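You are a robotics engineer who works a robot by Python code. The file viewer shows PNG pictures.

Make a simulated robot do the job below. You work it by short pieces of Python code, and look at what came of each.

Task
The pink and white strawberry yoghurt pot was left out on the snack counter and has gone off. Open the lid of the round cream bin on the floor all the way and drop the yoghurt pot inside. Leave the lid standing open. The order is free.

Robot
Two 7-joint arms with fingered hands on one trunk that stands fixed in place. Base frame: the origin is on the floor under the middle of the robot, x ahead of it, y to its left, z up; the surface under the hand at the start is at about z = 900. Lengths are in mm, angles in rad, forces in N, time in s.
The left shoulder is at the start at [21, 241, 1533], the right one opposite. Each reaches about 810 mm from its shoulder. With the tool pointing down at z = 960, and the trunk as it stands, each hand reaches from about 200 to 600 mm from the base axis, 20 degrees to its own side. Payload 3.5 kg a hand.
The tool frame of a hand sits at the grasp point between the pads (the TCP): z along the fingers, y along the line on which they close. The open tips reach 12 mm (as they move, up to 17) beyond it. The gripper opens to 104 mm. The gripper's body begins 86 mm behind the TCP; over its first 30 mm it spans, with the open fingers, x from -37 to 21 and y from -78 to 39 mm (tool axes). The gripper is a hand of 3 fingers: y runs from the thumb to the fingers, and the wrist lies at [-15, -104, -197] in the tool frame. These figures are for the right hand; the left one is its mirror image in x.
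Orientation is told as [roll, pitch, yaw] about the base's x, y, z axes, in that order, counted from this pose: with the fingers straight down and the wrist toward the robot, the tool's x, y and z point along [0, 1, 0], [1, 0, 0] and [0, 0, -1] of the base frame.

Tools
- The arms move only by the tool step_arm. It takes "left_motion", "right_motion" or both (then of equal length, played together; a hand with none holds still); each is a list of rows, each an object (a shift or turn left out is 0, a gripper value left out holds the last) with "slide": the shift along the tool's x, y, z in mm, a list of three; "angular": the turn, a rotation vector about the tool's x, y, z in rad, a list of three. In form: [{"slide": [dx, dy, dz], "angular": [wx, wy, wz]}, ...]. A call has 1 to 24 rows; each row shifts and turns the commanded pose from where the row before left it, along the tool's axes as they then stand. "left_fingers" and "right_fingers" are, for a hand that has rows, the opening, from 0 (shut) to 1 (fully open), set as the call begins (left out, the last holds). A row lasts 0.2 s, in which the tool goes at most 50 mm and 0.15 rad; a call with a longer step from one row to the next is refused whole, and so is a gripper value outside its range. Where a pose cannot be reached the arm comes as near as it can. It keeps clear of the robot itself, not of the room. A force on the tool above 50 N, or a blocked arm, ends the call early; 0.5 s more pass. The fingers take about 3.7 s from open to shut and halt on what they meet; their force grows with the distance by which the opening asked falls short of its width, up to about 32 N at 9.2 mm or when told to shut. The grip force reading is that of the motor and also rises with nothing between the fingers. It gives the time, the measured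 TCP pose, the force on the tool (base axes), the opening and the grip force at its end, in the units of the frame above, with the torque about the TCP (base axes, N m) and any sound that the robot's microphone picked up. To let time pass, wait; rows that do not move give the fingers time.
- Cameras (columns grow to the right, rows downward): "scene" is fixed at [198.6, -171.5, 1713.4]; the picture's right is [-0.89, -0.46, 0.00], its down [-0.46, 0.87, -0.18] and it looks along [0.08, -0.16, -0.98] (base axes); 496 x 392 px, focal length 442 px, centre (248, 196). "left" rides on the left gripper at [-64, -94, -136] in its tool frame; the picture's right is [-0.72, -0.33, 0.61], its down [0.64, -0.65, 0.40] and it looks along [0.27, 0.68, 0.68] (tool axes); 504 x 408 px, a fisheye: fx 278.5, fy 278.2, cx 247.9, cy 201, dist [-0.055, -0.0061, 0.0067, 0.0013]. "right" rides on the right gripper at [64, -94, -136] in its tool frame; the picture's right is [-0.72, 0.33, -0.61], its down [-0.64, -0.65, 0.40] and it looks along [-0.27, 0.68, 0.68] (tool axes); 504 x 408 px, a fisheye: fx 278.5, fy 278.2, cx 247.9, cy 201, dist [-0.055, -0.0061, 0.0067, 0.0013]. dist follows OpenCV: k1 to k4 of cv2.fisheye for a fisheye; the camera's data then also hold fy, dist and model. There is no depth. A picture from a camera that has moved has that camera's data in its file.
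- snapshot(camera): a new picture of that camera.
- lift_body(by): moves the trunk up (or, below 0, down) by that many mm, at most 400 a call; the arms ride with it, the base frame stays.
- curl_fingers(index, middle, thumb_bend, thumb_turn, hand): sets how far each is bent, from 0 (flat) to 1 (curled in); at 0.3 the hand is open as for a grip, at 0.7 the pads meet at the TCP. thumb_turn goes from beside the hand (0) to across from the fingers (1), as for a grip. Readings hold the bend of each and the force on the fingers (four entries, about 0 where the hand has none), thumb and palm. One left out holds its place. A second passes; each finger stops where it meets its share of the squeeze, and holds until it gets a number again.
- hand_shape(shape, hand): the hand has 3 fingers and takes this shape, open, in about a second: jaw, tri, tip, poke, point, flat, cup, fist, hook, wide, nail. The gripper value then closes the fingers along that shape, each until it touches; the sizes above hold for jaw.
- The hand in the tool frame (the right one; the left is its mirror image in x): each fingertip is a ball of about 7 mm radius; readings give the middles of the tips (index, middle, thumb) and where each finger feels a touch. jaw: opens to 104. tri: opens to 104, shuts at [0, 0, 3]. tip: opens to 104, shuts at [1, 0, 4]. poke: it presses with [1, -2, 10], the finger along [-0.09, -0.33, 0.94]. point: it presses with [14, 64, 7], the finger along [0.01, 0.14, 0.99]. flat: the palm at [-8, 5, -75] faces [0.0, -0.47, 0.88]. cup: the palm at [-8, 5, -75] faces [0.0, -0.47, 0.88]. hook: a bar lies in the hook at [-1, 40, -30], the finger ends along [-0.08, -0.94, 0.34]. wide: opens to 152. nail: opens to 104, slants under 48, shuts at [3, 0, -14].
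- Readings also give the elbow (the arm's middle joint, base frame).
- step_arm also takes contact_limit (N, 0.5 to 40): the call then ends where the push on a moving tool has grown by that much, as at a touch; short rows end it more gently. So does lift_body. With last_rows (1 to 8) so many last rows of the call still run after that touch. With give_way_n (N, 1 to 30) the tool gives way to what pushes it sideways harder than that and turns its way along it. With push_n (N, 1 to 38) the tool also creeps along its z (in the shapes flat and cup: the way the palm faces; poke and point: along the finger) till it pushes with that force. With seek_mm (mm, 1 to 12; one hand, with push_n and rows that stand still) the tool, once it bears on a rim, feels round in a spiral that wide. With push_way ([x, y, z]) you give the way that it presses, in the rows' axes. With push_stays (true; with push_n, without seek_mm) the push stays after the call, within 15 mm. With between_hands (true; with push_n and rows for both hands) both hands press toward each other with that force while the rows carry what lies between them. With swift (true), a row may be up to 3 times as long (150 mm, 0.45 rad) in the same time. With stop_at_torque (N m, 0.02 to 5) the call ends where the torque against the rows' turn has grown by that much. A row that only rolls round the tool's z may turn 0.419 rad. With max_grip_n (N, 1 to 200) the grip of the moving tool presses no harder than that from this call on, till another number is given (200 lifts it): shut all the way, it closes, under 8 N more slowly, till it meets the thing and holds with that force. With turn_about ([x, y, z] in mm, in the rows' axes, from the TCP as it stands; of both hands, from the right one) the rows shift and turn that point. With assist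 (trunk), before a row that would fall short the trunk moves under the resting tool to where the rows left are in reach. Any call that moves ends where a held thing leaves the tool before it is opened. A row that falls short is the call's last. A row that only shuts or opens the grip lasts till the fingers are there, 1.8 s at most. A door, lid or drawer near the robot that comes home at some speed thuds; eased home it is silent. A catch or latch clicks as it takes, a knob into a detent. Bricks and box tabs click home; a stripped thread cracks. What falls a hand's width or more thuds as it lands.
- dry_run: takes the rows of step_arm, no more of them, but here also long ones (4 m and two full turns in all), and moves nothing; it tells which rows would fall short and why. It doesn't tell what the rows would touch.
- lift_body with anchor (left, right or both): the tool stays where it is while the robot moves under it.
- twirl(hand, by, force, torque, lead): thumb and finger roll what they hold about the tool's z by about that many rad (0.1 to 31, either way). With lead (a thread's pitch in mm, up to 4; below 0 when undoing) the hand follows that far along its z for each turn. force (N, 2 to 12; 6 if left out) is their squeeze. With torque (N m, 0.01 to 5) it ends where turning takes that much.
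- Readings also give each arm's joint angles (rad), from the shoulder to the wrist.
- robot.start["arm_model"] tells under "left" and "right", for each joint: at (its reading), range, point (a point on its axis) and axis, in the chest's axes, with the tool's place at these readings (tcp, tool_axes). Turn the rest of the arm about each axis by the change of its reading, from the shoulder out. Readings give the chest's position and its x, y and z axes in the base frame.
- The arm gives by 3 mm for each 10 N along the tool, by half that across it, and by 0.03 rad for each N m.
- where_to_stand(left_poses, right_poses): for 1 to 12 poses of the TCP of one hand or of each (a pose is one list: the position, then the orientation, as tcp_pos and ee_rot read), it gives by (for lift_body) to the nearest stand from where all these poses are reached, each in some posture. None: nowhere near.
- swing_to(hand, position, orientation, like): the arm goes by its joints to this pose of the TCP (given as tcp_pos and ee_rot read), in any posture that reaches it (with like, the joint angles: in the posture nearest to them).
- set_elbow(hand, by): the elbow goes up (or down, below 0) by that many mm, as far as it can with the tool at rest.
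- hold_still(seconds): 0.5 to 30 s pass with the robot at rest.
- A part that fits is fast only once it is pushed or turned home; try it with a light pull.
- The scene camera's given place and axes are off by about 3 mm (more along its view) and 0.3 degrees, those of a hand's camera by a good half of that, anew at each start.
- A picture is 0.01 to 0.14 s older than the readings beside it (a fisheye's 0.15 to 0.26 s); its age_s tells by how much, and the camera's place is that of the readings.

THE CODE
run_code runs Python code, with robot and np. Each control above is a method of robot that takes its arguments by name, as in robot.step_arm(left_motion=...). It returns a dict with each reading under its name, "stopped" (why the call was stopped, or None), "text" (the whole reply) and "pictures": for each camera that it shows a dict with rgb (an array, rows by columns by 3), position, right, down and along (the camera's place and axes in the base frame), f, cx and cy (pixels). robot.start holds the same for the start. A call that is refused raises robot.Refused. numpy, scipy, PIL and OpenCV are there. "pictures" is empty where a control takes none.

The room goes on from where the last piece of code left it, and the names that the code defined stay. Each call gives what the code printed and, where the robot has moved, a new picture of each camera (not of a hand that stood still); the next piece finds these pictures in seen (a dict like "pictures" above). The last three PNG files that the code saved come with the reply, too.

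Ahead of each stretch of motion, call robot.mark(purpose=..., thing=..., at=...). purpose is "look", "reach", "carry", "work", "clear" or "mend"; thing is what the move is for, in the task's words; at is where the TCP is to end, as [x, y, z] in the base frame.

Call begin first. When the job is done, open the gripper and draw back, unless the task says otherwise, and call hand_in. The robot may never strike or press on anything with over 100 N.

Request:
begin()

```text
The code runs in /workdir/runs/start0.
t: 0.0
left_tcp_pos: [281.6, -27.1, 1074.4]
left_ee_rot: [0.0, 0.002, 0.0]
left_contact_force: [0.2, 0.7, 0.3]
left_moment: [0.02, -0.01, 0.01]
left_gripper_width: 103.5
left_gripper_force: 0.1
left_shape: jaw
left_bend: [0.3, 0.3, 0.3, 0.97]
left_finger forces: [0.1, 0.0, 0.0, 0.1, 0.0, 0.0]
left_fingertips: [[-6.6, 57.8, 3.4], [11.3, 59.0, 4.7], [-0.8, -58.4, 1.9]]
left_joint angles: [0.169, 0.112, -1.197, 1.847, -0.405, -1.559, 1.169]
left_elbow: [81.7, 249.4, 1238.1]
right_tcp_pos: [311.5, -468.3, 1127.9]
right_ee_rot: [0.0, 0.002, -0.001]
right_contact_force: [0.7, -0.3, 0.3]
right_moment: [0.01, 0.0, -0.04]
right_gripper_width: 103.5
right_gripper_force: 0.0
right_shape: jaw
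right_bend: [0.3, 0.3, 0.3, 0.97]
right_finger forces: [0.1, 0.0, 0.0, 0.0, 0.0, 0.1]
right_fingertips: [[5.3, 57.9, 3.1], [-10.9, 59.3, 4.8], [0.0, -59.0, 2.3]]
right_joint angles: [-0.398, 1.735, -0.555, 1.97, -0.122, -0.319, 1.826]
right_elbow: [57.4, -541.6, 1557.1]
trunk travel left (down, up): [-627.0, 127.0]
chest position: [0.6, 0.3, 1532.8]
chest axes: [[1.0, 0.0, -0.0035], [0.0, 1.0, 0.0], [0.0035, 0.0, 1.0]]
at 0 s; pictures: scene, right, left
```

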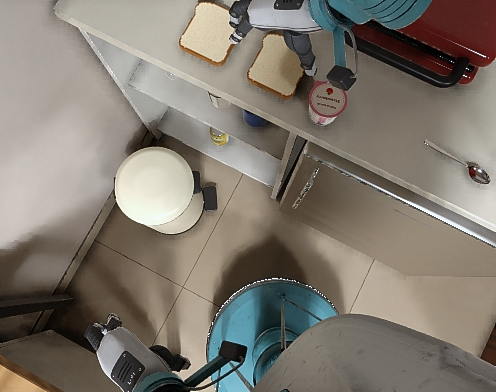

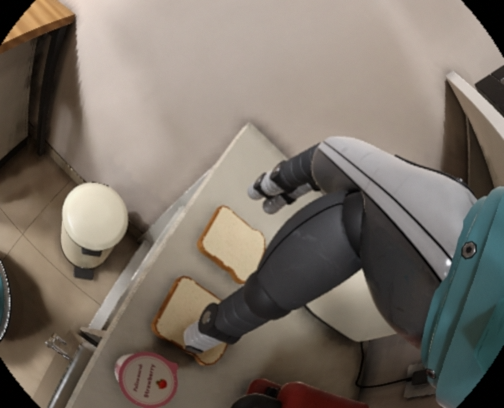

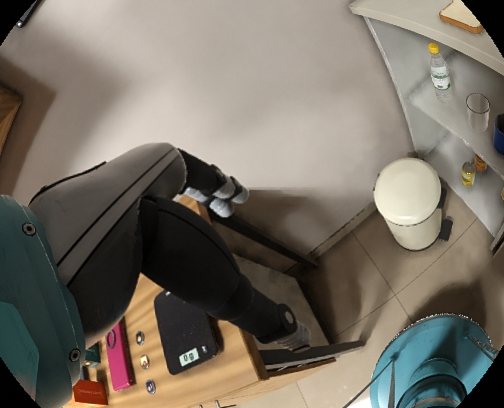

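```python
import cv2, numpy as np
from PIL import Image
S=robot.start
print(S.keys())
for k,v in S['pictures'].items():
    print(k,{a:b for a,b in v.items() if a!='rgb'})
print(S['arm_model'])
def save(pic,name,box=None,sc=3):
    im=Image.fromarray(np.asarray(pic['rgb']).astype(np.uint8))
    if box: im=im.crop(box)
    im=im.resize((int(im.width*sc),int(im.height*sc)),Image.BICUBIC); im.save(name)
P0=S['pictures']
save(P0['scene'],'a.png',None,2.5)
save(P0['scene'],'b.png',(100,125,240,250),7)
save(P0['left'],'c.png',(350,135,490,275),7)
```

```text
dict_keys(['stopped', 'text', 't', 'left_tcp_pos', 'left_ee_rot', 'left_contact_force', 'left_moment', 'left_gripper_width', 'left_gripper_force', 'left_shape', 'left_bend', 'left_finger forces', 'left_fingertips', 'left_joint angles', 'left_elbow', 'right_tcp_pos', 'right_ee_rot', 'right_contact_force', 'right_moment', 'right_gripper_width', 'right_gripper_force', 'right_shape', 'right_bend', 'right_finger forces', 'right_fingertips', 'right_joint angles', 'right_elbow', 'trunk travel left (down, up)', 'chest position', 'chest axes', 'pictures', 'arm_model'])
scene {'position': array([ 198.6, -171.5, 1713.4]), 'right': array([-0.8866, -0.4626,  0.    ]), 'down': array([-0.455 ,  0.872 , -0.1808]), 'along': array([ 0.0837, -0.1603, -0.9835]), 'f': 442.2, 'cx': 248.0, 'cy': 196.0, 'age_s': 0.118}
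right {'position': array([ 217.1, -402. , 1265.9]), 'right': array([ 0.3264, -0.7201,  0.6123]), 'down': array([-0.6513, -0.6407, -0.4065]), 'along': array([ 0.6851, -0.2661, -0.6781]), 'f': 278.5, 'cx': 247.9, 'cy': 201.0, 'fy': 278.2, 'dist': array([-0.055 , -0.0061,  0.0067,  0.0013]), 'model': 'fisheye', 'age_s': 0.245}
left {'position': array([ 189.1,  -91.2, 1210.2]), 'right': array([-0.3261, -0.7184, -0.6146]), 'down': array([-0.6522,  0.6415, -0.4039]), 'along': array([ 0.6844,  0.2691, -0.6776]), 'f': 278.5, 'cx': 247.9, 'cy': 201.0, 'fy': 278.2, 'dist': array([-0.055 , -0.0061,  0.0067,  0.0013]), 'model': 'fisheye', 'age_s': 0.241}
{'left': {'at': [0.16947, 0.1124, -1.1966, 1.84656, -0.40422, -1.55945, 1.16972], 'range': [[-1.15192, 2.96706], [-0.40143, 2.56563], [-2.56563, 2.56563], [0.03491, 2.51327], [-2.86234, 2.86234], [-2.00713, 2.00713], [-3.00197, 3.00197]], 'point': [[20.0, 173.5, 0.0], [20.0, 240.5, 0.0], [35.2, 250.7, -88.6], [81.4, 247.8, -296.6], [117.3, 161.6, -303.8], [177.6, -12.6, -260.8], [210.8, -12.6, -304.6]], 'axis': [[0.0, -1.0, 0.0], [0.9857, 0.0, 0.1687], [-0.1677, -0.1122, 0.9794], [-0.9105, -0.3632, -0.1975], [-0.318, 0.9205, -0.2269], [-0.7333, -0.3905, -0.5566], [-0.6046, -0.0001, 0.7965]], 'slides': [False, False, False, False, False, False, False], 'tcp': [282.7, -27.7, -457.7], 'tool_axes': [[-0.0001, 1.0, 0.0], [1.0, 0.0001, 0.0035], [0.0035, 0.0, -1.0]]}, 'right': {'at': [-0.39759, 1.73556, -0.55571, 1.97083, -0.12147, -0.31922, 1.82579], 'range': [[-1.15192, 2.96706], [-0.40143, 2.56563], [-2.56563, 2.56563], [0.03491, 2.51327], [-2.86234, 2.86234], [-2.00713, 2.00713], [-3.00197, 3.00197]], 'point': [[20.0, -173.5, 0.0], [20.0, -240.5, 0.0], [25.7, -329.8, 13.7], [55.9, -540.5, 22.4], [109.6, -540.5, -54.3], [206.3, -482.8,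 -206.5], [239.6, -482.8, -250.2]], 'axis': [[0.0, -1.0, 0.0], [-0.922, 0.0, 0.3871], [0.0635, -0.9865, 0.1512], [0.8109, 0.1393, 0.5684], [0.5111, 0.3046, -0.8037], [0.7703, 0.2525, 0.5855], [0.605, 0.001, -0.7963]], 'slides': [False, False, False, False, False, False, False], 'tcp': [311.5, -467.5, -403.3], 'tool_axes': [[-0.0008, 1.0, 0.0006], [1.0, 0.0008, 0.0039], [0.0039, 0.0006, -1.0]]}}
at 0 s; pictures: a.png, b.png, c.png
```

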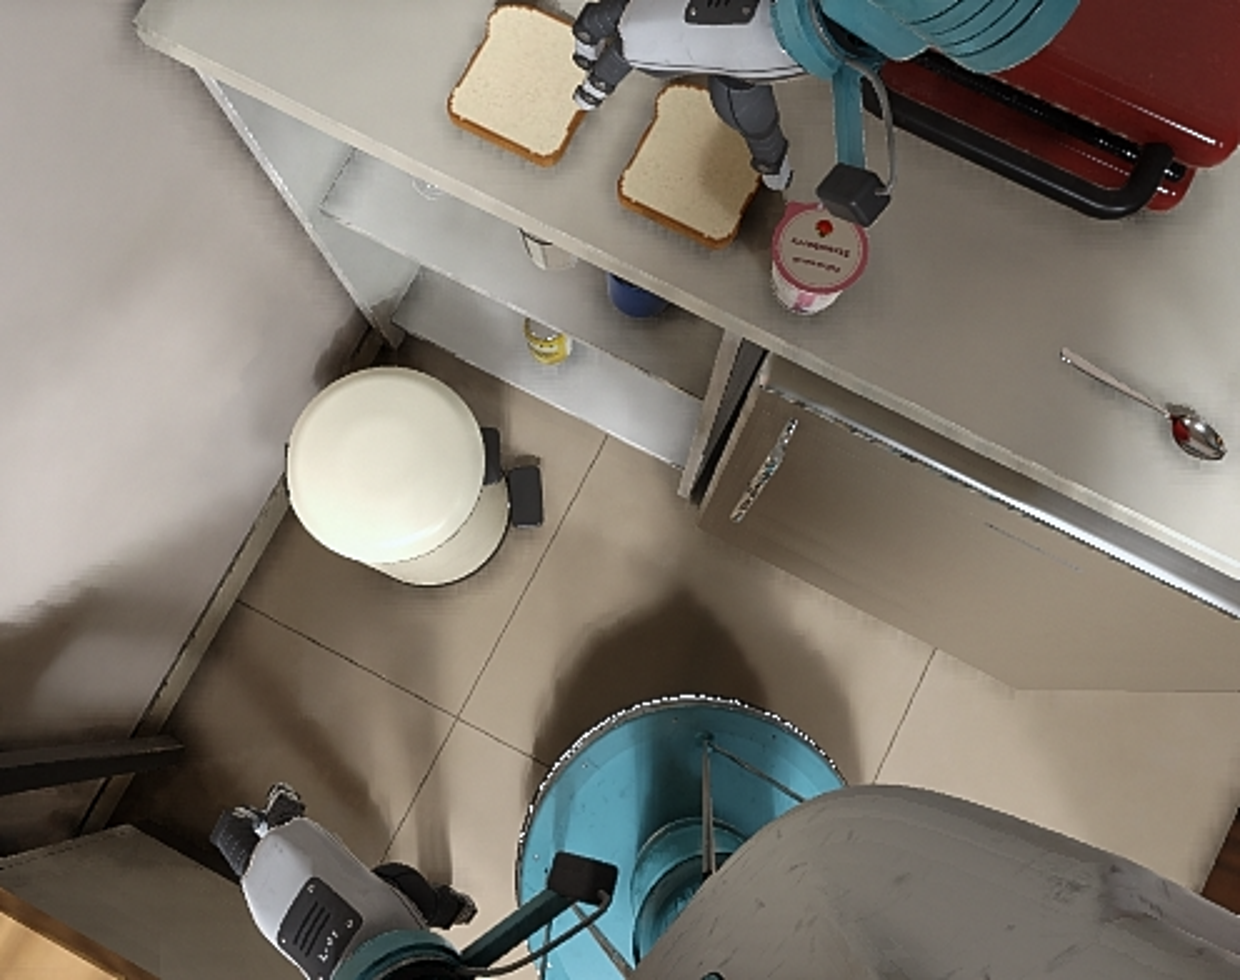

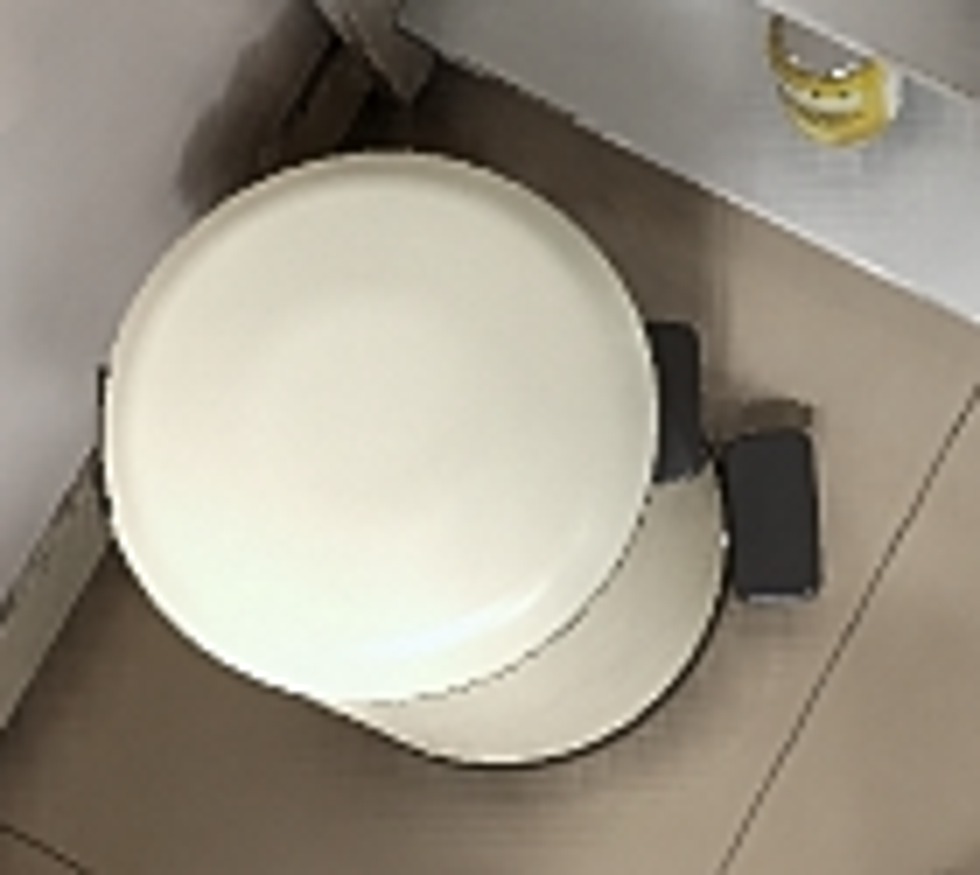

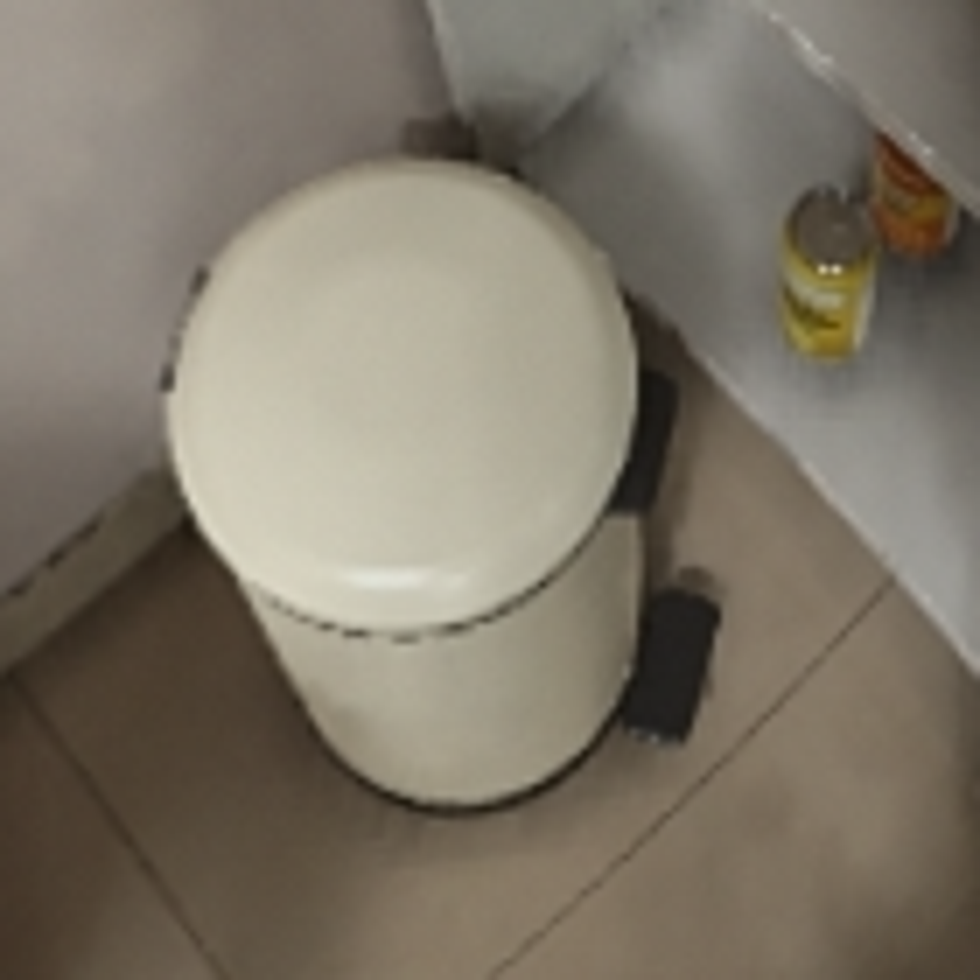

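```python
def ray(pic,u,v):
    if pic.get('model')=='fisheye':
        K=np.array([[pic['f'],0,pic['cx']],[0,pic['fy'],pic['cy']],[0,0,1.]])
        xd=(u-pic['cx'])/pic['f']; yd=(v-pic['cy'])/pic['fy']
        rd=np.hypot(xd,yd); k=pic['dist']; th=rd
        for _ in range(30):
            th=rd/(1+k[0]*th**2+k[1]*th**4+k[2]*th**6+k[3]*th**8)
        d=np.array([np.sin(th)*xd/max(rd,1e-9),np.sin(th)*yd/max(rd,1e-9),np.cos(th)])
    else:
        d=np.array([(u-pic['cx'])/pic['f'],(v-pic['cy'])/pic['f'],1.])
    w=d[0]*np.array(pic['right'])+d[1]*np.array(pic['down'])+d[2]*np.array(pic['along'])
    return np.array(pic['position'],float),w/np.linalg.norm(w)
def proj(pic,P):
    P=np.atleast_2d(P)-np.array(pic['position'])
    x=P@np.array(pic['right']);y=P@np.array(pic['down']);z=P@np.array(pic['along'])
    if pic.get('model')=='fisheye':
        r=np.hypot(x,y); th=np.arctan2(r,z);k=pic['dist']
        td=th*(1+k[0]*th**2+k[1]*th**4+k[2]*th**6+k[3]*th**8)
        return np.stack([pic['cx']+pic['f']*td*x/r,pic['cy']+pic['fy']*td*y/r],-1)
    return np.stack([pic['cx']+pic['f']*x/z,pic['cy']+pic['f']*y/z],-1)
def onz(pic,u,v,z):
    o,d=ray(pic,u,v); return o+d*(z-o[2])/d[2]
def tri(obs):
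    A=np.zeros((3,3));b=np.zeros(3);R=[]
    for pic,u,v in obs:
        o,d=ray(pic,u,v);M=np.eye(3)-np.outer(d,d);A+=M;b+=M@o;R.append((o,M))
    p=np.linalg.solve(A,b)
    return p,[float(np.linalg.norm(M@(p-o))) for o,M in R]
np.set_printoptions(precision=3,suppress=True)
save(P0['right'],'a.png',(45,170,155,290),8)
save(P0['right'],'b.png',(100,260,250,408),6)
save(P0['scene'],'c.png',(280,55,380,145),10)
```

```text
at 0 s; pictures: a.png, b.png, c.png
```

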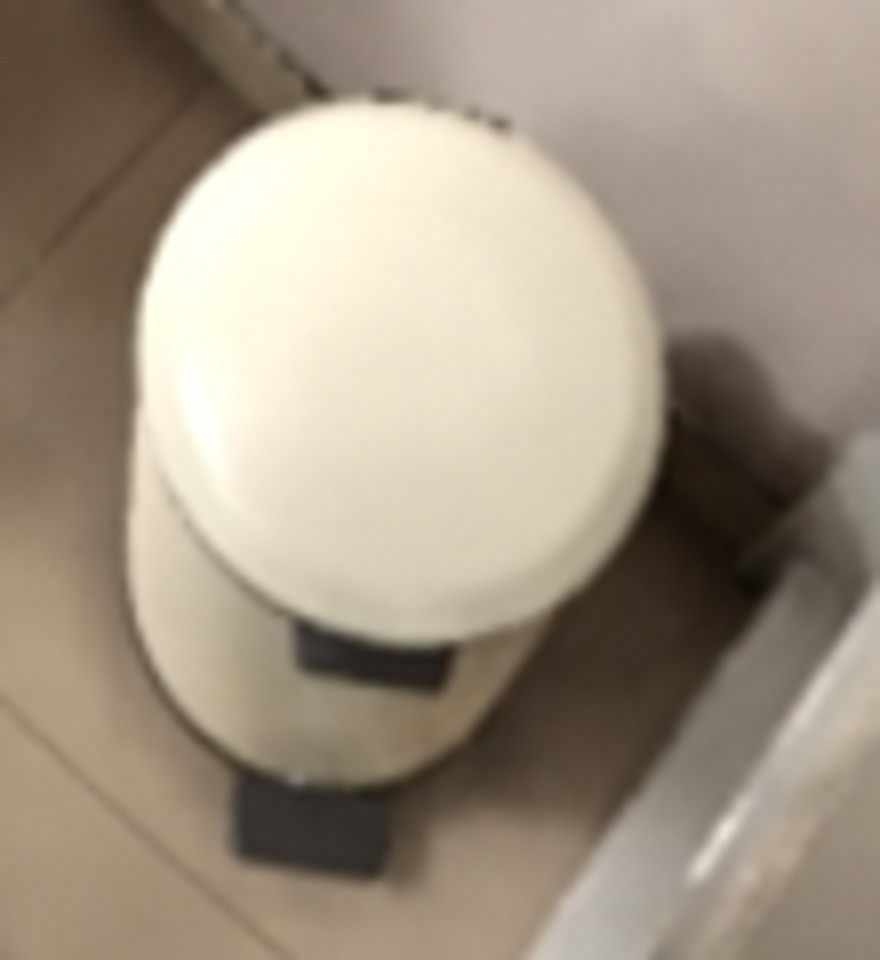

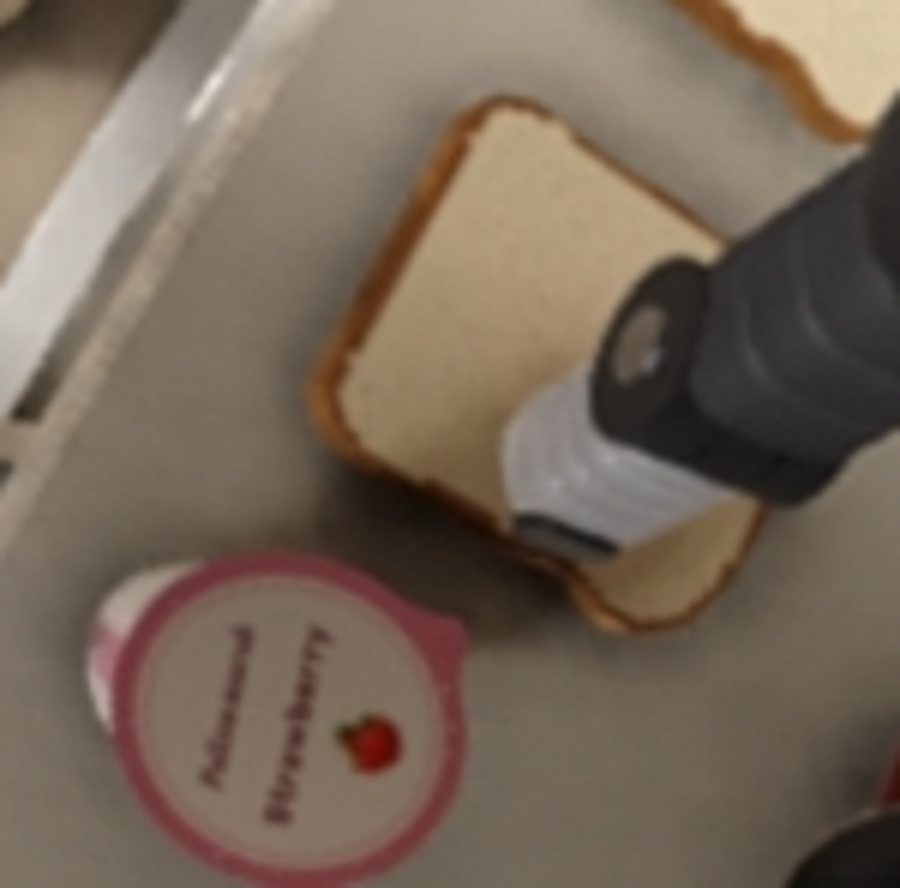

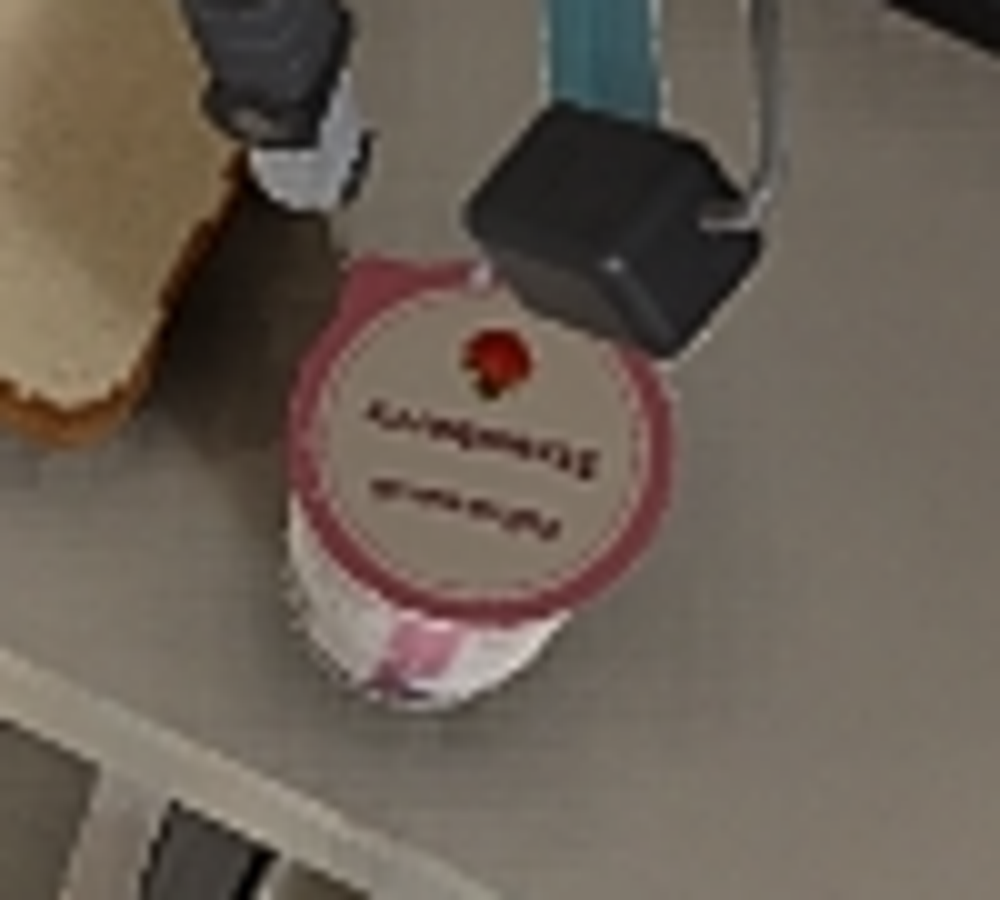

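```python
def px(box,sc,x,y): return (box[0]+x/sc-0.5, box[1]+y/sc-0.5)
sc_=P0['scene'];r_=P0['right'];l_=P0['left']
Sb=lambda x,y:(sc_,)+px((100,125),7,x,y)
Lb=lambda x,y:(l_,)+px((350,135),7,x,y)
Rb=lambda x,y:(r_,)+px((45,170),8,x,y)
Rp=lambda x,y:(r_,)+px((100,260),6,x,y)
Sp=lambda x,y:(sc_,)+px((280,55),10,x,y)
print('berry',tri([Rp(375,743),Sp(499,357)]))
print('pot tab',tri([Rp(465,620),Sp(352,260)]))
print('pot centre',tri([Rp(290,720),Sp(482,443)]))
print('tab corner -y',tri([Sb(697,324),Lb(678,375),Rb(443,692)]))
print('tab corner +y',tri([Sb(700,476),Lb(648,514),Rb(298,667)]))
print('pedal -y',tri([Sb(812,432),Lb(722,598),Rb(382,878)]))
print('pedal +y',tri([Sb(820,595),Lb(686,742),Rb(235,857)]))
print('hinge -y',tri([Sb(100,368),Lb(200,268),Rb(510,120)]))
print('hinge +y',tri([Sb(102,512),Lb(163,388),Rb(370,90)]))
print('lid centre',tri([Sb(381,426),Lb(403,395),Rb(402,370)]))
for nm,u,v in [('edge1',60,19),('edge2',290,126),('edge3',495,231),('edge4',400,182)]:
    print(nm,onz(sc_,u,v,900))
for nm,u,v in [('wall1',96,241),('wall2',60,298),('wall3',150,143),('cab',157,139),('cab2',274,199),('leg',72,298)]:
    print(nm,onz(sc_,u,v,0))
print('counter corner',tri([(sc_,54,11),(r_,249,122),(l_,350,5)]))
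```

```text
berry (array([ 218.742, -484.782, 1064.804]), [0.11710252675470258, 0.11710252675460449])
pot tab (array([ 248.069, -512.197, 1013.159]), [2.4813527501632775, 2.481352750163218])
pot centre (array([ 215.853, -483.9  , 1036.112]), [0.09290690242299139, 0.09290690242290113])
tab corner -y (array([ 482.356, -383.07 ,  376.771]), [6.629116329544209, 3.6378617824716466, 4.381793159731712])
tab corner +y (array([ 450.248, -326.915,  364.57 ]), [4.816145473156871, 2.305524581222967, 2.9187326558503943])
pedal -y (array([ 461.823, -406.525,   83.215]), [7.298382815806516, 4.408053838214484, 4.423253892572724])
pedal +y (array([ 417.872, -334.091,   66.77 ]), [5.547321162872697, 3.163678897995826, 3.0908661076689166])
hinge -y (array([ 706.088, -244.79 ,  378.667]), [5.200021365900721, 2.6308246329449716, 2.7288798385222877])
hinge +y (array([ 668.78 , -188.296,  380.716]), [7.4488236765267075, 2.9267412540698037, 4.666669997387797])
lid centre (array([ 590.635, -281.012,  349.792]), [6.287439448458327, 2.9896803476917233, 3.4628151122651714])
edge1 [ 772.414 -450.626  900.   ]
edge2 [ 259.521 -463.062  900.   ]
edge3 [-166.23  -456.551  900.   ]
edge4 [  26.69  -460.098  900.   ]
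wall1 [783.735 -21.947   0.   ]
wall2 [793.044 225.45    0.   ]
wall3 [ 794.872 -460.608    0.   ]
cab [ 778.188 -488.243    0.   ]
cab2 [ 248.161 -487.451    0.   ]
leg [752.834 204.469   0.   ]
counter corner (array([ 789.031, -457.741,  901.79 ]), [2.2789925008254643, 3.0311821601280977, 3.462589695451367])
at 0 s; pictures: none, as the robot has not moved
```

```python
save(l_,'a.png',None,2.5)
save(r_,'b.png',None,2.5)
im=np.asarray(l_['rgb']).astype(float)/255
g={'rgb':(im**0.6*255)}
save(g,'c.png',(130,170,504,408),3.5)
```

```text
at 0 s; pictures: a.png, b.png, c.png
```

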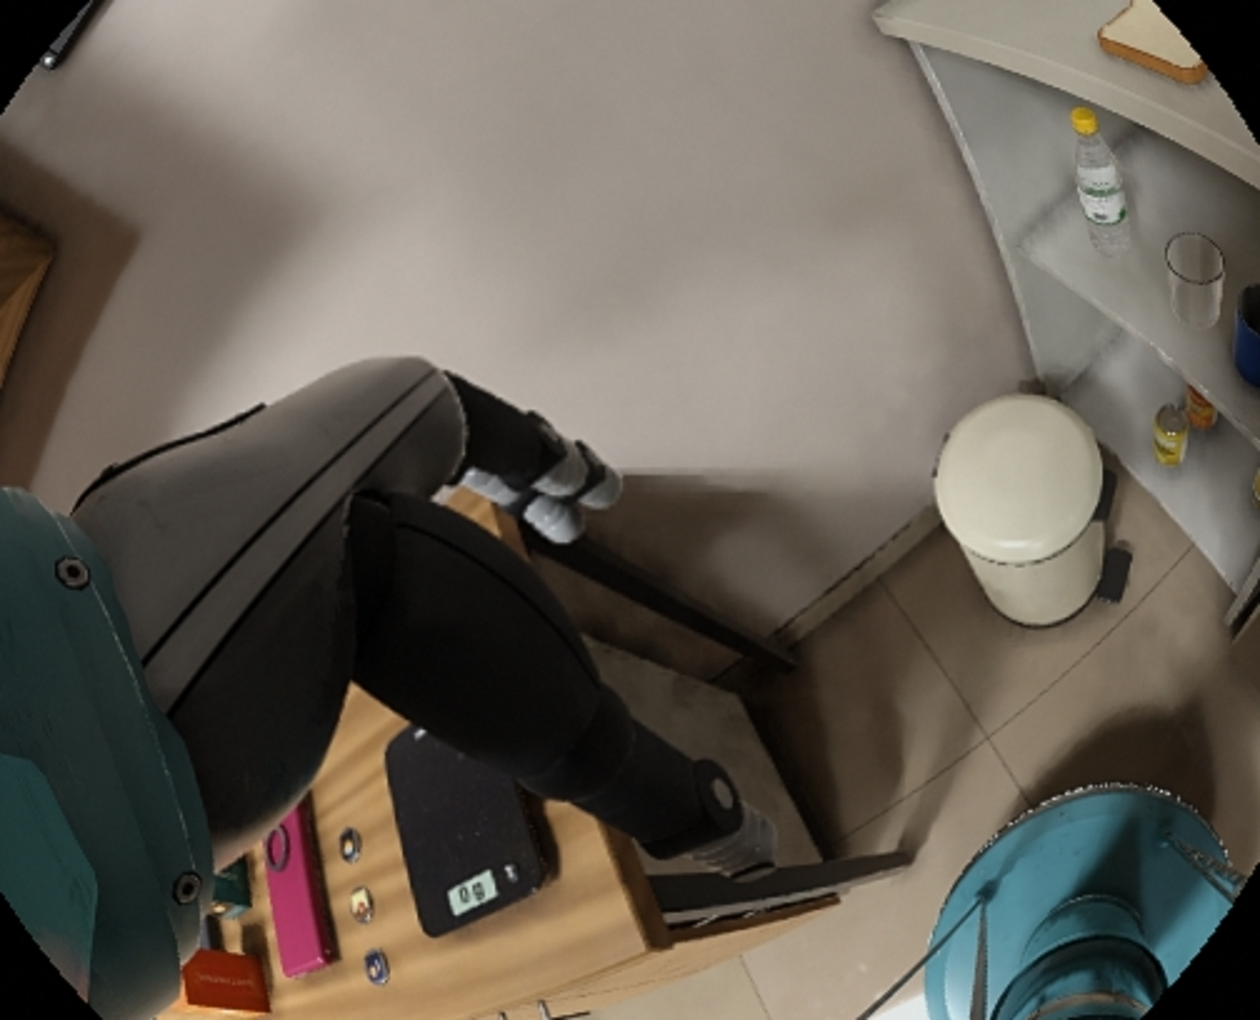

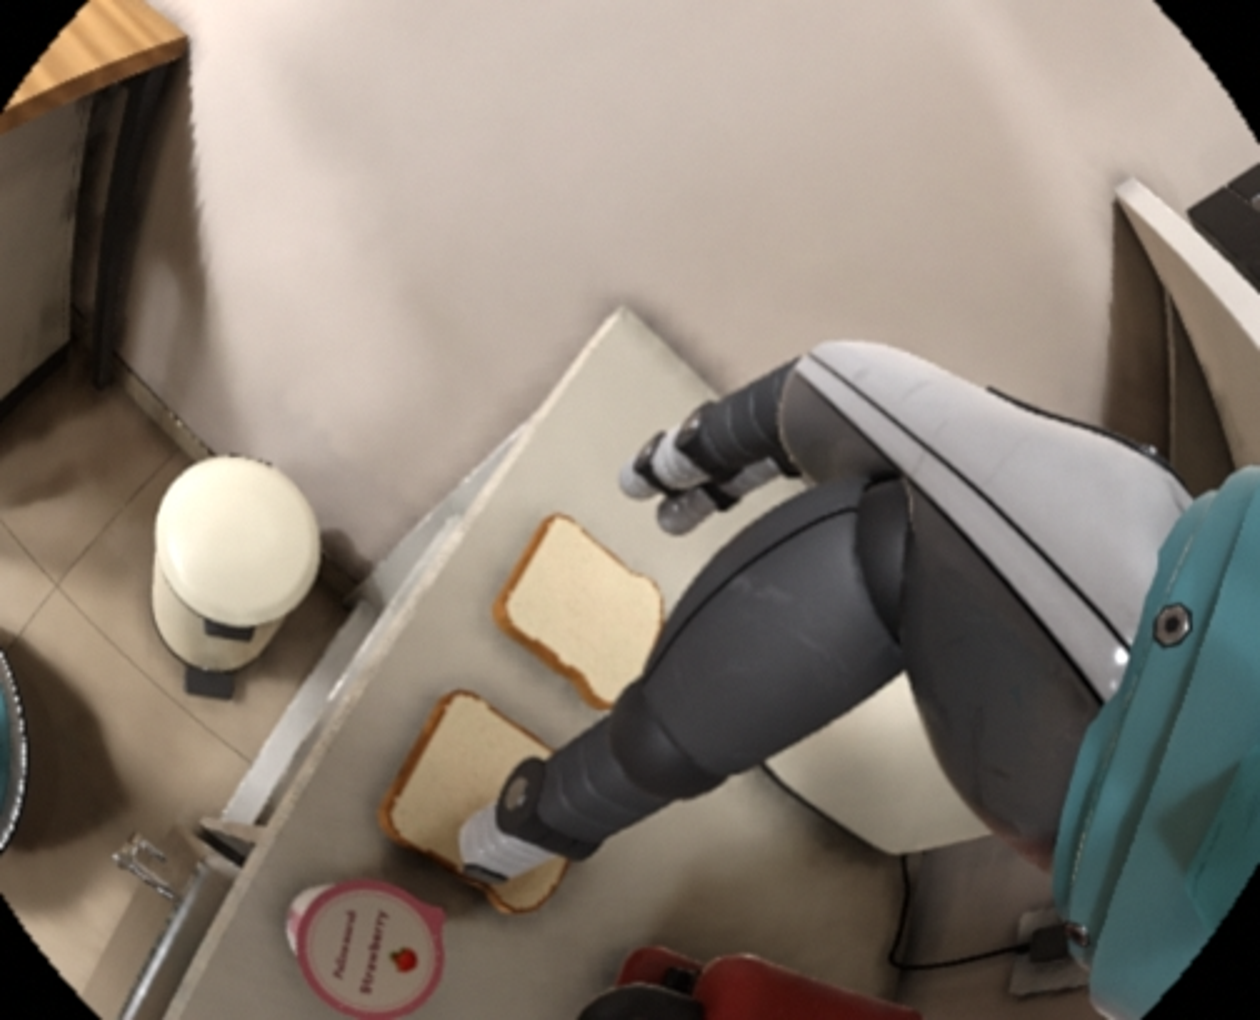

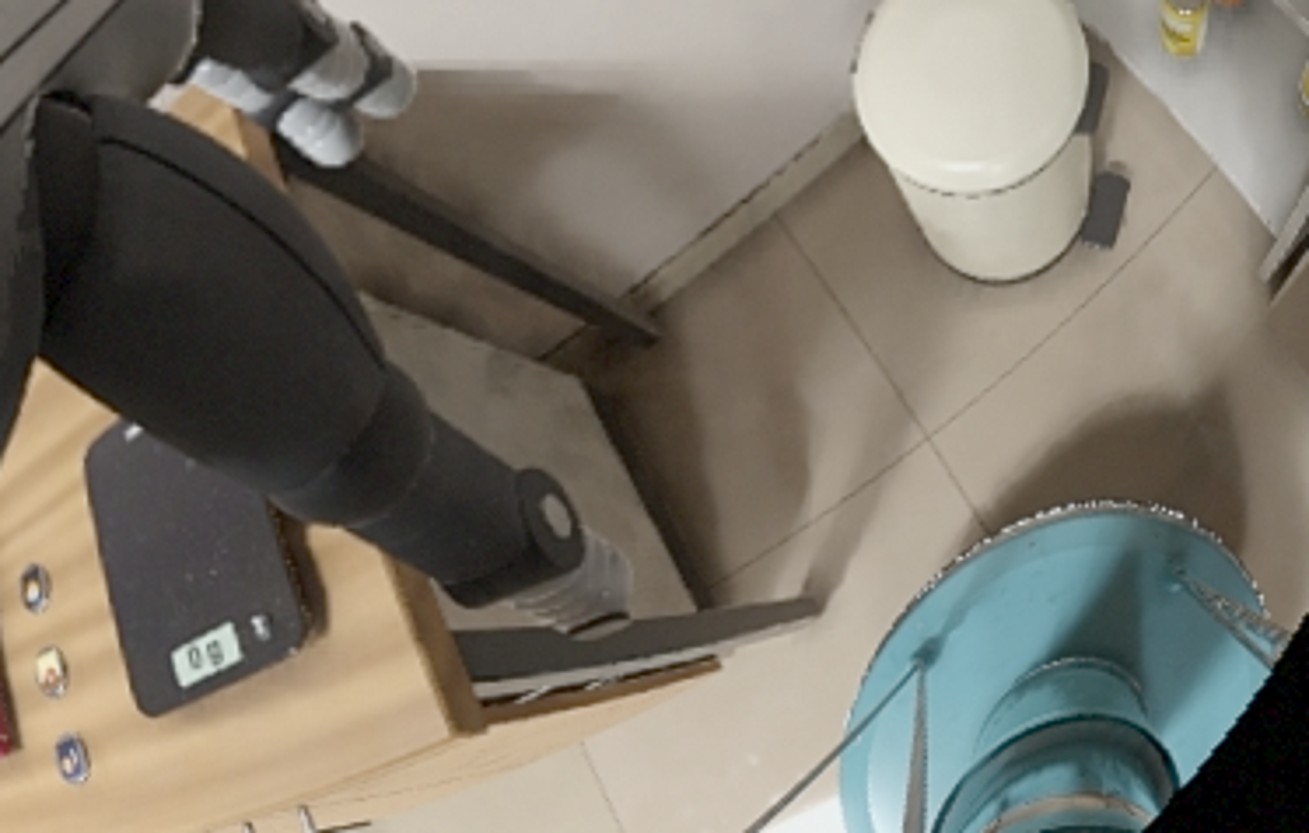

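```python
L25=lambda x,y:(l_,)+px((0,0),2.5,x,y)
R25=lambda x,y:(r_,)+px((0,0),2.5,x,y)
S25=lambda x,y:(sc_,)+px((0,0),2.5,x,y)
print('desk far corner',tri([L25(482,470),R25(187,38)]))
for z in (700,750,800,850,900):
    print(z,'near',onz(*L25(650,950),z),'edge',onz(*L25(600,822),z),'front',onz(*L25(450,1019),z),'far',onz(*R25(187,38),z),onz(*R25(0,116),z),'scene',onz(*S25(0,890),z),onz(*S25(110,980),z))
print('legs',onz(*L25(912,858),0),onz(*L25(795,663),0))
print('tile',onz(*L25(988,738),0),onz(*R25(58,586),0),onz(*S25(458,718),0))
print('tile wall',onz(*L25(880,577),0),onz(*R25(180,452),0),onz(*S25(241,603),0))
print('tile cab',onz(*L25(1192,546),0),onz(*R25(250,763),0),onz(*S25(606,435),0))
print('handle',tri([R25(120,850),S25(738,518)]),tri([R25(170,895),S25(795,420)]))
```

```text
desk far corner (array([786.029, 201.044, 804.685]), [0.7407906201592754, 0.7407906201593883])
700 near [271.016 273.176 700.   ] edge [408.416 272.969 700.   ] front [271.547 575.576 700.   ] far [916.562 339.11  700.   ] [574.856 335.635 700.   ] scene [602.35  228.744 700.   ] [477.394 246.991 700.   ]
750 near [262.988 237.467 750.   ] edge [386.923 237.281 750.   ] front [263.467 510.231 750.   ] far [854.761 273.629 750.   ] [543.246 270.462 750.   ] scene [582.429 208.997 750.   ] [463.639 226.343 750.   ]
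800 near [254.96  201.758 800.   ] edge [365.43  201.592 800.   ] front [255.387 444.887 800.   ] far [792.961 208.149 800.   ] [511.637 205.288 800.   ] scene [562.509 189.249 800.   ] [449.883 205.695 800.   ]
850 near [246.932 166.049 850.   ] edge [343.937 165.903 850.   ] front [247.307 379.542 850.   ] far [731.16  142.668 850.   ] [480.027 140.114 850.   ] scene [542.588 169.501 850.   ] [436.128 185.047 850.   ]
900 near [238.904 130.34  900.   ] edge [322.444 130.214 900.   ] front [239.227 314.198 900.   ] far [669.359  77.187 900.   ] [448.418  74.941 900.   ] scene [522.668 149.754 900.   ] [422.372 164.399 900.   ]
legs [300.041 202.67    0.   ] [761.766 212.722   0.   ]
tile [404.432 -16.715   0.   ] [401.064 -13.073   0.   ] [402.243 -25.66    0.   ]
tile wall [793.595 -19.969   0.   ] [783.032 -14.794   0.   ] [784.677 -22.761   0.   ]
tile cab [ 404.822 -520.46     0.   ] [ 399.003 -493.345    0.   ] [ 408.016 -520.208    0.   ]
handle (array([ 165.852, -386.343,  601.636]), [9.690897716726981, 9.690897716726987]) (array([ 174.656, -431.675,  839.438]), [0.2888700541610789, 0.28887005416110184])
at 0 s; pictures: none, as the robot has not moved
```

```python
from scipy.spatial.transform import Rotation as Ro
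from scipy.optimize import least_squares
AM=S['arm_model']
R0=np.array([[0,1,0],[1,0,0],[0,0,-1.]]).T
def rot_of(e): return Ro.from_euler('xyz',e).as_matrix()@R0
def eul_of(R): return Ro.from_matrix(R@R0.T).as_euler('xyz')
CA=np.array(S['chest axes']).T
def fk(q,cz,side='right',cp=None,ca=None):
    m=AM[side]; Rm=np.eye(3); t=np.zeros(3); pts=[]
    for i in range(7):
        p=np.array(m['point'][i]); a=np.array(m['axis'][i]); a=a/np.linalg.norm(a)
        pts.append(Rm@p+t)
        Ri=Ro.from_rotvec(a*(q[i]-m['at'][i])).as_matrix()
        t=t+Rm@(p-Ri@p); Rm=Rm@Ri
    ca=CA if ca is None else ca
    c=np.array([0.6,0.3,cz]) if cp is None else np.array(cp)
    P=ca@(Rm@np.array(m['tcp'])+t)+c; R=ca@Rm@np.array(m['tool_axes']).T
    return P,R,np.array(pts)@ca.T+c
q0=np.array(S['right_joint angles'])
P,R,pts=fk(q0,1532.8);print(P,R,pts)
lo,hi=np.array(AM['right']['range']).T
def ik(P,R,cz,qs,w=0.3,ey=None):
    def f(q):
        p,r,pts=fk(q,cz)
        e=[(p-P),300*Ro.from_matrix(r@R.T).as_rotvec(),w*(q-qs)]
        if ey is not None: e.append([0.05*(pts[3][1]-ey)])
        return np.concatenate(e)
    s=least_squares(f,np.clip(qs,lo+.03,hi-.03),bounds=(lo+.02,hi-.02))
    return s.x,np.linalg.norm(s.fun[:6])
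def handR(az,pitch,roll):
    # tool z points along azimuth az, pitched down by pitch; roll 0: y up (palm down), roll 90: x up (handshake), 180: palm up
    az,pitch,roll=np.radians([az,pitch,roll])
    z=np.array([np.cos(az)*np.cos(pitch),np.sin(az)*np.cos(pitch),-np.sin(pitch)])
    x=np.array([-np.sin(az),np.cos(az),0]); y=np.cross(z,x)
    return Ro.from_rotvec(z*roll).as_matrix()@np.stack([x,y,z],1)
print(handR(0,90,0),handR(0,0,90))
TIP=np.array([14,63,0.])
for az,pi,ro in [(20,25,90),(10,20,120),(10,15,135),(0,15,150),(0,15,180)]:
  R=handR(az,pi,ro)
  for tip in ([478,-348,352],[600,-270,590],[720,-195,620]):
    for cz in (1000,):
      P=np.array(tip)-R@TIP
      q,e=ik(P,R,cz,np.array([0.1,0.2,0,1.0,0,0,1.5]),ey=-300)
      pts=fk(q,cz)[2]
      print((az,pi,ro),tip,cz,round(e,1),q.round(2),'elb',pts[3].round(),'wr',pts[5].round(),'cam',(P+R@[64,-94,-136]).round())
R=handR(10,20,120)
poses=[list(np.array(t)-R@TIP)+list(eul_of(R)) for t in ([478,-348,352],[600,-270,590],[720,-195,620])]
print(robot.where_to_stand(right_poses=poses))
```

```text
[ 310.879 -467.367 1128.358] [[-0.001  1.     0.001]
 [ 1.     0.001  0.001]
 [ 0.001  0.001 -1.   ]] [[  20.6   -173.2   1532.73 ]
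 [  20.6   -240.2   1532.73 ]
 [  26.334 -329.508 1546.362]
 [  56.538 -540.216 1554.847]
 [ 110.001 -540.256 1477.98 ]
 [ 206.264 -482.63  1325.474]
 [ 239.433 -482.64  1281.675]]
[[ 0.  1.  0.]
 [ 1.  0.  0.]
 [ 0.  0. -1.]] [[ 0.  0.  1.]
 [ 0. -1.  0.]
 [ 1.  0.  0.]]
(20, 25, 90) [478, -348, 352] 1000 41.9 [ 0.29 -0.02  0.53  0.2  -0.12  0.7   1.17] elb [ 131. -249.  718.] wr [ 233. -257.  457.] cam [ 328. -235.  455.]
(20, 25, 90) [600, -270, 590] 1000 0.0 [ 0.27  0.25 -0.62  1.31 -0.9  -0.84  2.79] elb [ 122. -300.  721.] wr [ 363. -178.  647.] cam [ 450. -157.  693.]
(20, 25, 90) [720, -195, 620] 1000 3.0 [ 0.75 -0.16 -0.36  0.47 -1.31 -0.63  2.98] elb [ 241. -182.  801.] wr [ 481. -104.  679.] cam [570. -82. 723.]
(10, 20, 120) [478, -348, 352] 1000 6.3 [ 0.45 -0.11  1.3   0.17 -0.54  0.54  1.41] elb [ 159. -234.  731.] wr [ 286. -221.  481.] cam [ 374. -254.  513.]
(10, 20, 120) [600, -270, 590] 1000 0.2 [ 0.4   0.14 -0.56  1.32 -0.57 -1.12  2.98] elb [ 160. -267.  732.] wr [ 409. -142.  712.] cam [ 496. -176.  751.]
(10, 20, 120) [720, -195, 620] 1000 16.8 [ 0.92 -0.38  0.44  0.44 -1.51 -0.68  2.98] elb [ 261. -139.  846.] wr [518. -77. 752.] cam [ 616. -101.  781.]
(10, 15, 135) [478, -348, 352] 1000 0.0 [ 0.39  0.27 -1.18  0.61  2.34  0.65  1.17] elb [ 142. -295.  728.] wr [ 291. -240.  498.] cam [ 373. -290.  529.]
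(10, 15, 135) [600, -270, 590] 1000 0.2 [ 0.36  0.09 -0.38  1.41 -0.46 -1.07  2.98] elb [ 150. -256.  726.] wr [ 413. -162.  736.] cam [ 495. -212.  767.]
(10, 15, 135) [720, -195, 620] 1000 8.2 [ 0.93 -0.38  0.5   0.5  -1.3  -0.64  2.98] elb [ 264. -141.  849.] wr [528. -93. 770.] cam [ 615. -137.  797.]
(0, 15, 150) [478, -348, 352] 1000 0.6 [ 0.28 -0.24  0.68  0.78 -0.98 -0.15  2.98] elb [ 124. -186.  720.] wr [ 321. -240.  529.] cam [ 388. -313.  543.]
(0, 15, 150) [600, -270, 590] 1000 0.5 [ 0.42 -0.15 -0.06  1.35 -0.53 -1.11  2.98] elb [ 166. -192.  739.] wr [ 443. -162.  767.] cam [ 510. -235.  781.]
(0, 15, 150) [720, -195, 620] 1000 31.3 [ 0.99 -0.38  0.59  0.57 -1.07 -0.77  2.98] elb [ 272. -143.  862.] wr [ 546. -115.  808.] cam [ 630. -160.  811.]
(0, 15, 180) [478, -348, 352] 1000 0.0 [ 0.15  0.18 -0.04  0.97  0.32 -0.46  2.98] elb [  93. -294.  711.] wr [ 331. -319.  565.] cam [ 387. -398.  539.]
(0, 15, 180) [600, -270, 590] 1000 0.4 [ 0.47 -0.14  0.17  1.43 -0.1  -1.22  2.98] elb [ 181. -204.  746.] wr [ 453. -241.  803.] cam [ 509. -320.  777.]
(0, 15, 180) [720, -195, 620] 1000 2.2 [ 1.31 -0.32  1.75  0.41 -1.6  -0.58  2.98] elb [ 305. -172.  919.] wr [ 571. -167.  833.] cam [ 629. -245.  807.]
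{'stopped': None, 'text': 'by: -600.0', 'by': -600.0, 'pictures': {}}
at 0 s; pictures: scene
```

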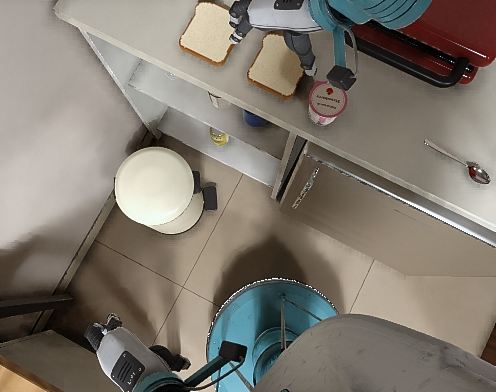

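```python
FD=np.array([0.01,0.14,0.99])
cz=923
for az,pi,ro in [(15,20,120),(10,18,135),(15,18,135),(20,18,135),(10,18,150),(15,20,150),(20,22,110)]:
  R=handR(az,pi,ro); fd=R@FD
  print((az,pi,ro),'finger az,pitch',np.degrees(np.arctan2(fd[1],fd[0])).round(),np.degrees(np.arcsin(-fd[2])).round())
  q=np.array([0.1,0.2,0,1.1,0,-0.5,2.3])
  for tip,dp in (([430,-375,352],0),([478,-348,352],0),([540,-310,540],15),([690,-214,625],30),([730,-190,620],30)):
      R=handR(az,pi-dp,ro)
      P=np.array(tip)-R@TIP
      q,e=ik(P,R,cz,q,w=3)
      pts=fk(q,cz)[2]
      print('   ',tip,round(e,1),q.round(2),'elb',pts[3].round(),'wr',pts[5].round(),'cam',(P+R@[64,-94,-136]).round())
```

```text
(15, 20, 120) finger az,pitch 7.0 23.0
    [430, -375, 352] 0.1 [-0.13 -0.23  0.42  1.31 -0.45 -0.12  2.07] elb [   8. -182.  626.] wr [ 229. -264.  474.] cam [ 318. -290.  513.]
    [478, -348, 352] 0.0 [ 0.06 -0.33  0.56  1.16 -0.57 -0.08  2.01] elb [  61. -158.  634.] wr [ 277. -237.  474.] cam [ 366. -263.  513.]
    [540, -310, 540] 0.0 [-0.01 -0.38  0.26  1.7  -0.46 -0.39  2.06] elb [  44. -135.  640.] wr [ 314. -205.  615.] cam [ 391. -235.  673.]
    [690, -214, 625] 15.3 [ 0.45 -0.38  0.18  1.19 -1.29 -0.33  2.98] elb [ 168. -133.  681.] wr [ 447. -124.  661.] cam [ 511. -147.  721.]
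    [730, -190, 620] 36.0 [ 0.59 -0.38  0.22  1.   -1.3  -0.33  2.98] elb [ 201. -134.  704.] wr [ 478. -115.  673.] cam [ 551. -123.  716.]
(10, 18, 135) finger az,pitch 3.0 23.0
    [430, -375, 352] 0.1 [-0.14 -0.17  0.3   1.42 -0.4  -0.4   2.39] elb [   6. -198.  623.] wr [ 251. -265.  506.] cam [ 334. -315.  533.]
    [478, -348, 352] 0.0 [ 0.03 -0.25  0.36  1.27 -0.56 -0.38  2.43] elb [  55. -177.  629.] wr [ 299. -238.  506.] cam [ 382. -288.  533.]
    [540, -310, 540] 0.0 [ 0.02 -0.34  0.2   1.77 -0.45 -0.63  2.35] elb [  54. -146.  637.] wr [ 327. -206.  648.] cam [ 401. -258.  693.]
    [690, -214, 625] 8.1 [ 0.48 -0.38  0.15  1.22 -1.02 -0.44  2.98] elb [ 174. -132.  685.] wr [ 454. -121.  685.] cam [ 516. -168.  740.]
    [730, -190, 620] 28.5 [ 0.63 -0.38  0.22  1.02 -1.05 -0.4   2.98] elb [ 208. -134.  710.] wr [ 487. -116.  693.] cam [ 556. -144.  735.]
(15, 18, 135) finger az,pitch 8.0 23.0
    [430, -375, 352] 0.0 [-0.18 -0.06  0.21  1.44 -0.26 -0.4   2.35] elb [  -7. -229.  621.] wr [ 242. -281.  506.] cam [ 329. -324.  533.]
    [478, -348, 352] 0.0 [-0.02 -0.14  0.24  1.3  -0.38 -0.4   2.37] elb [  40. -206.  623.] wr [ 290. -254.  506.] cam [ 377. -297.  533.]
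    [540, -310, 540] 0.0 [-0.02 -0.2   0.13  1.8  -0.3  -0.67  2.32] elb [  43. -183.  626.] wr [ 319. -225.  648.] cam [ 397. -270.  693.]
    [690, -214, 625] 0.2 [ 0.45 -0.38  0.19  1.26 -0.81 -0.37  2.75] elb [ 168. -133.  681.] wr [ 448. -135.  680.] cam [ 513. -183.  740.]
    [730, -190, 620] 8.8 [ 0.62 -0.38  0.25  0.99 -1.07 -0.31  2.98] elb [ 207. -135.  709.] wr [ 485. -119.  680.] cam [ 553. -159.  735.]
(20, 18, 135) finger az,pitch 13.0 23.0
    [430, -375, 352] 0.0 [-0.22  0.06  0.12  1.45 -0.13 -0.39  2.33] elb [ -17. -261.  623.] wr [ 235. -298.  506.] cam [ 325. -333.  533.]
    [478, -348, 352] 0.0 [-0.06 -0.02  0.14  1.32 -0.23 -0.4   2.33] elb [  29. -238.  620.] wr [ 283. -271.  506.] cam [ 373. -306.  533.]
    [540, -310, 540] 0.0 [-0.05 -0.07  0.07  1.82 -0.15 -0.69  2.32] elb [  35. -222.  621.] wr [ 312. -245.  648.] cam [ 394. -283.  693.]
    [690, -214, 625] 0.1 [ 0.42 -0.33  0.17  1.32 -0.46 -0.38  2.43] elb [ 162. -146.  672.] wr [ 442. -156.  680.] cam [ 511. -199.  740.]
    [730, -190, 620] 0.2 [ 0.61 -0.38  0.3   1.02 -0.76 -0.24  2.64] elb [ 204. -136.  705.] wr [ 482. -132.  675.] cam [ 551. -175.  735.]
(10, 18, 150) finger az,pitch 5.0 25.0
    [430, -375, 352] 0.0 [-0.14 -0.02  0.2   1.52 -0.09 -0.64  2.5 ] elb [   4. -239.  620.] wr [ 266. -293.  537.] cam [ 345. -354.  547.]
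    [478, -348, 352] 0.0 [ 0.01 -0.08  0.2   1.37 -0.21 -0.64  2.53] elb [  51. -221.  622.] wr [ 314. -266.  537.] cam [ 393. -327.  547.]
    [540, -310, 540] 0.0 [ 0.05 -0.17  0.13  1.85 -0.21 -0.89  2.52] elb [  63. -192.  627.] wr [ 334. -236.  681.] cam [ 408. -297.  708.]
    [690, -214, 625] 0.1 [ 0.48 -0.36  0.16  1.33 -0.56 -0.55  2.76] elb [ 176. -139.  683.] wr [ 454. -145.  712.] cam [ 520. -208.  754.]
    [730, -190, 620] 0.1 [ 0.66 -0.38  0.24  1.02 -0.8  -0.44  2.97] elb [ 215. -135.  716.] wr [ 494. -121.  707.] cam [ 560. -184.  749.]
(15, 20, 150) finger az,pitch 10.0 27.0
    [430, -375, 352] 0.0 [-0.16  0.07  0.14  1.53  0.01 -0.68  2.45] elb [   1. -265.  622.] wr [ 266. -306.  542.] cam [ 351. -360.  550.]
    [478, -348, 352] 0.0 [-0.    0.01  0.12  1.39 -0.09 -0.69  2.48] elb [  47. -246.  621.] wr [ 314. -279.  542.] cam [ 399. -333.  550.]
    [540, -310, 540] 0.0 [ 0.05 -0.06  0.09  1.87 -0.08 -0.96  2.49] elb [  62. -225.  623.] wr [ 333. -253.  687.] cam [ 414. -307.  712.]
    [690, -214, 625] 0.1 [ 0.46 -0.25  0.07  1.39 -0.34 -0.65  2.66] elb [ 176. -167.  673.] wr [ 452. -165.  719.] cam [ 525. -222.  760.]
    [730, -190, 620] 0.0 [ 0.63 -0.29  0.12  1.1  -0.49 -0.53  2.77] elb [ 213. -158.  704.] wr [ 492. -141.  714.] cam [ 565. -198.  755.]
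(20, 22, 110) finger az,pitch 12.0 24.0
    [430, -375, 352] 0.1 [-0.14 -0.17  0.41  1.22 -0.38  0.04  1.86] elb [   2. -200.  623.] wr [ 211. -277.  454.] cam [ 302. -283.  496.]
    [478, -348, 352] 0.0 [ 0.03 -0.25  0.51  1.08 -0.44  0.06  1.76] elb [  53. -178.  628.] wr [ 259. -250.  454.] cam [ 350. -256.  496.]
    [540, -310, 540] 0.1 [-0.05 -0.33  0.27  1.66 -0.31 -0.26  1.78] elb [  34. -149.  634.] wr [ 302. -218.  594.] cam [ 380. -229.  657.]
    [690, -214, 625] 17.2 [ 0.43 -0.38  0.22  1.17 -1.47 -0.21  2.98] elb [ 162. -134.  677.] wr [ 440. -134.  644.] cam [ 506. -142.  706.]
    [730, -190, 620] 37.2 [ 0.57 -0.38  0.26  1.   -1.49 -0.24  2.98] elb [ 195. -135.  699.] wr [ 472. -122.  657.] cam [ 546. -118.  701.]
at 0 s; pictures: none, as the robot has not moved
```

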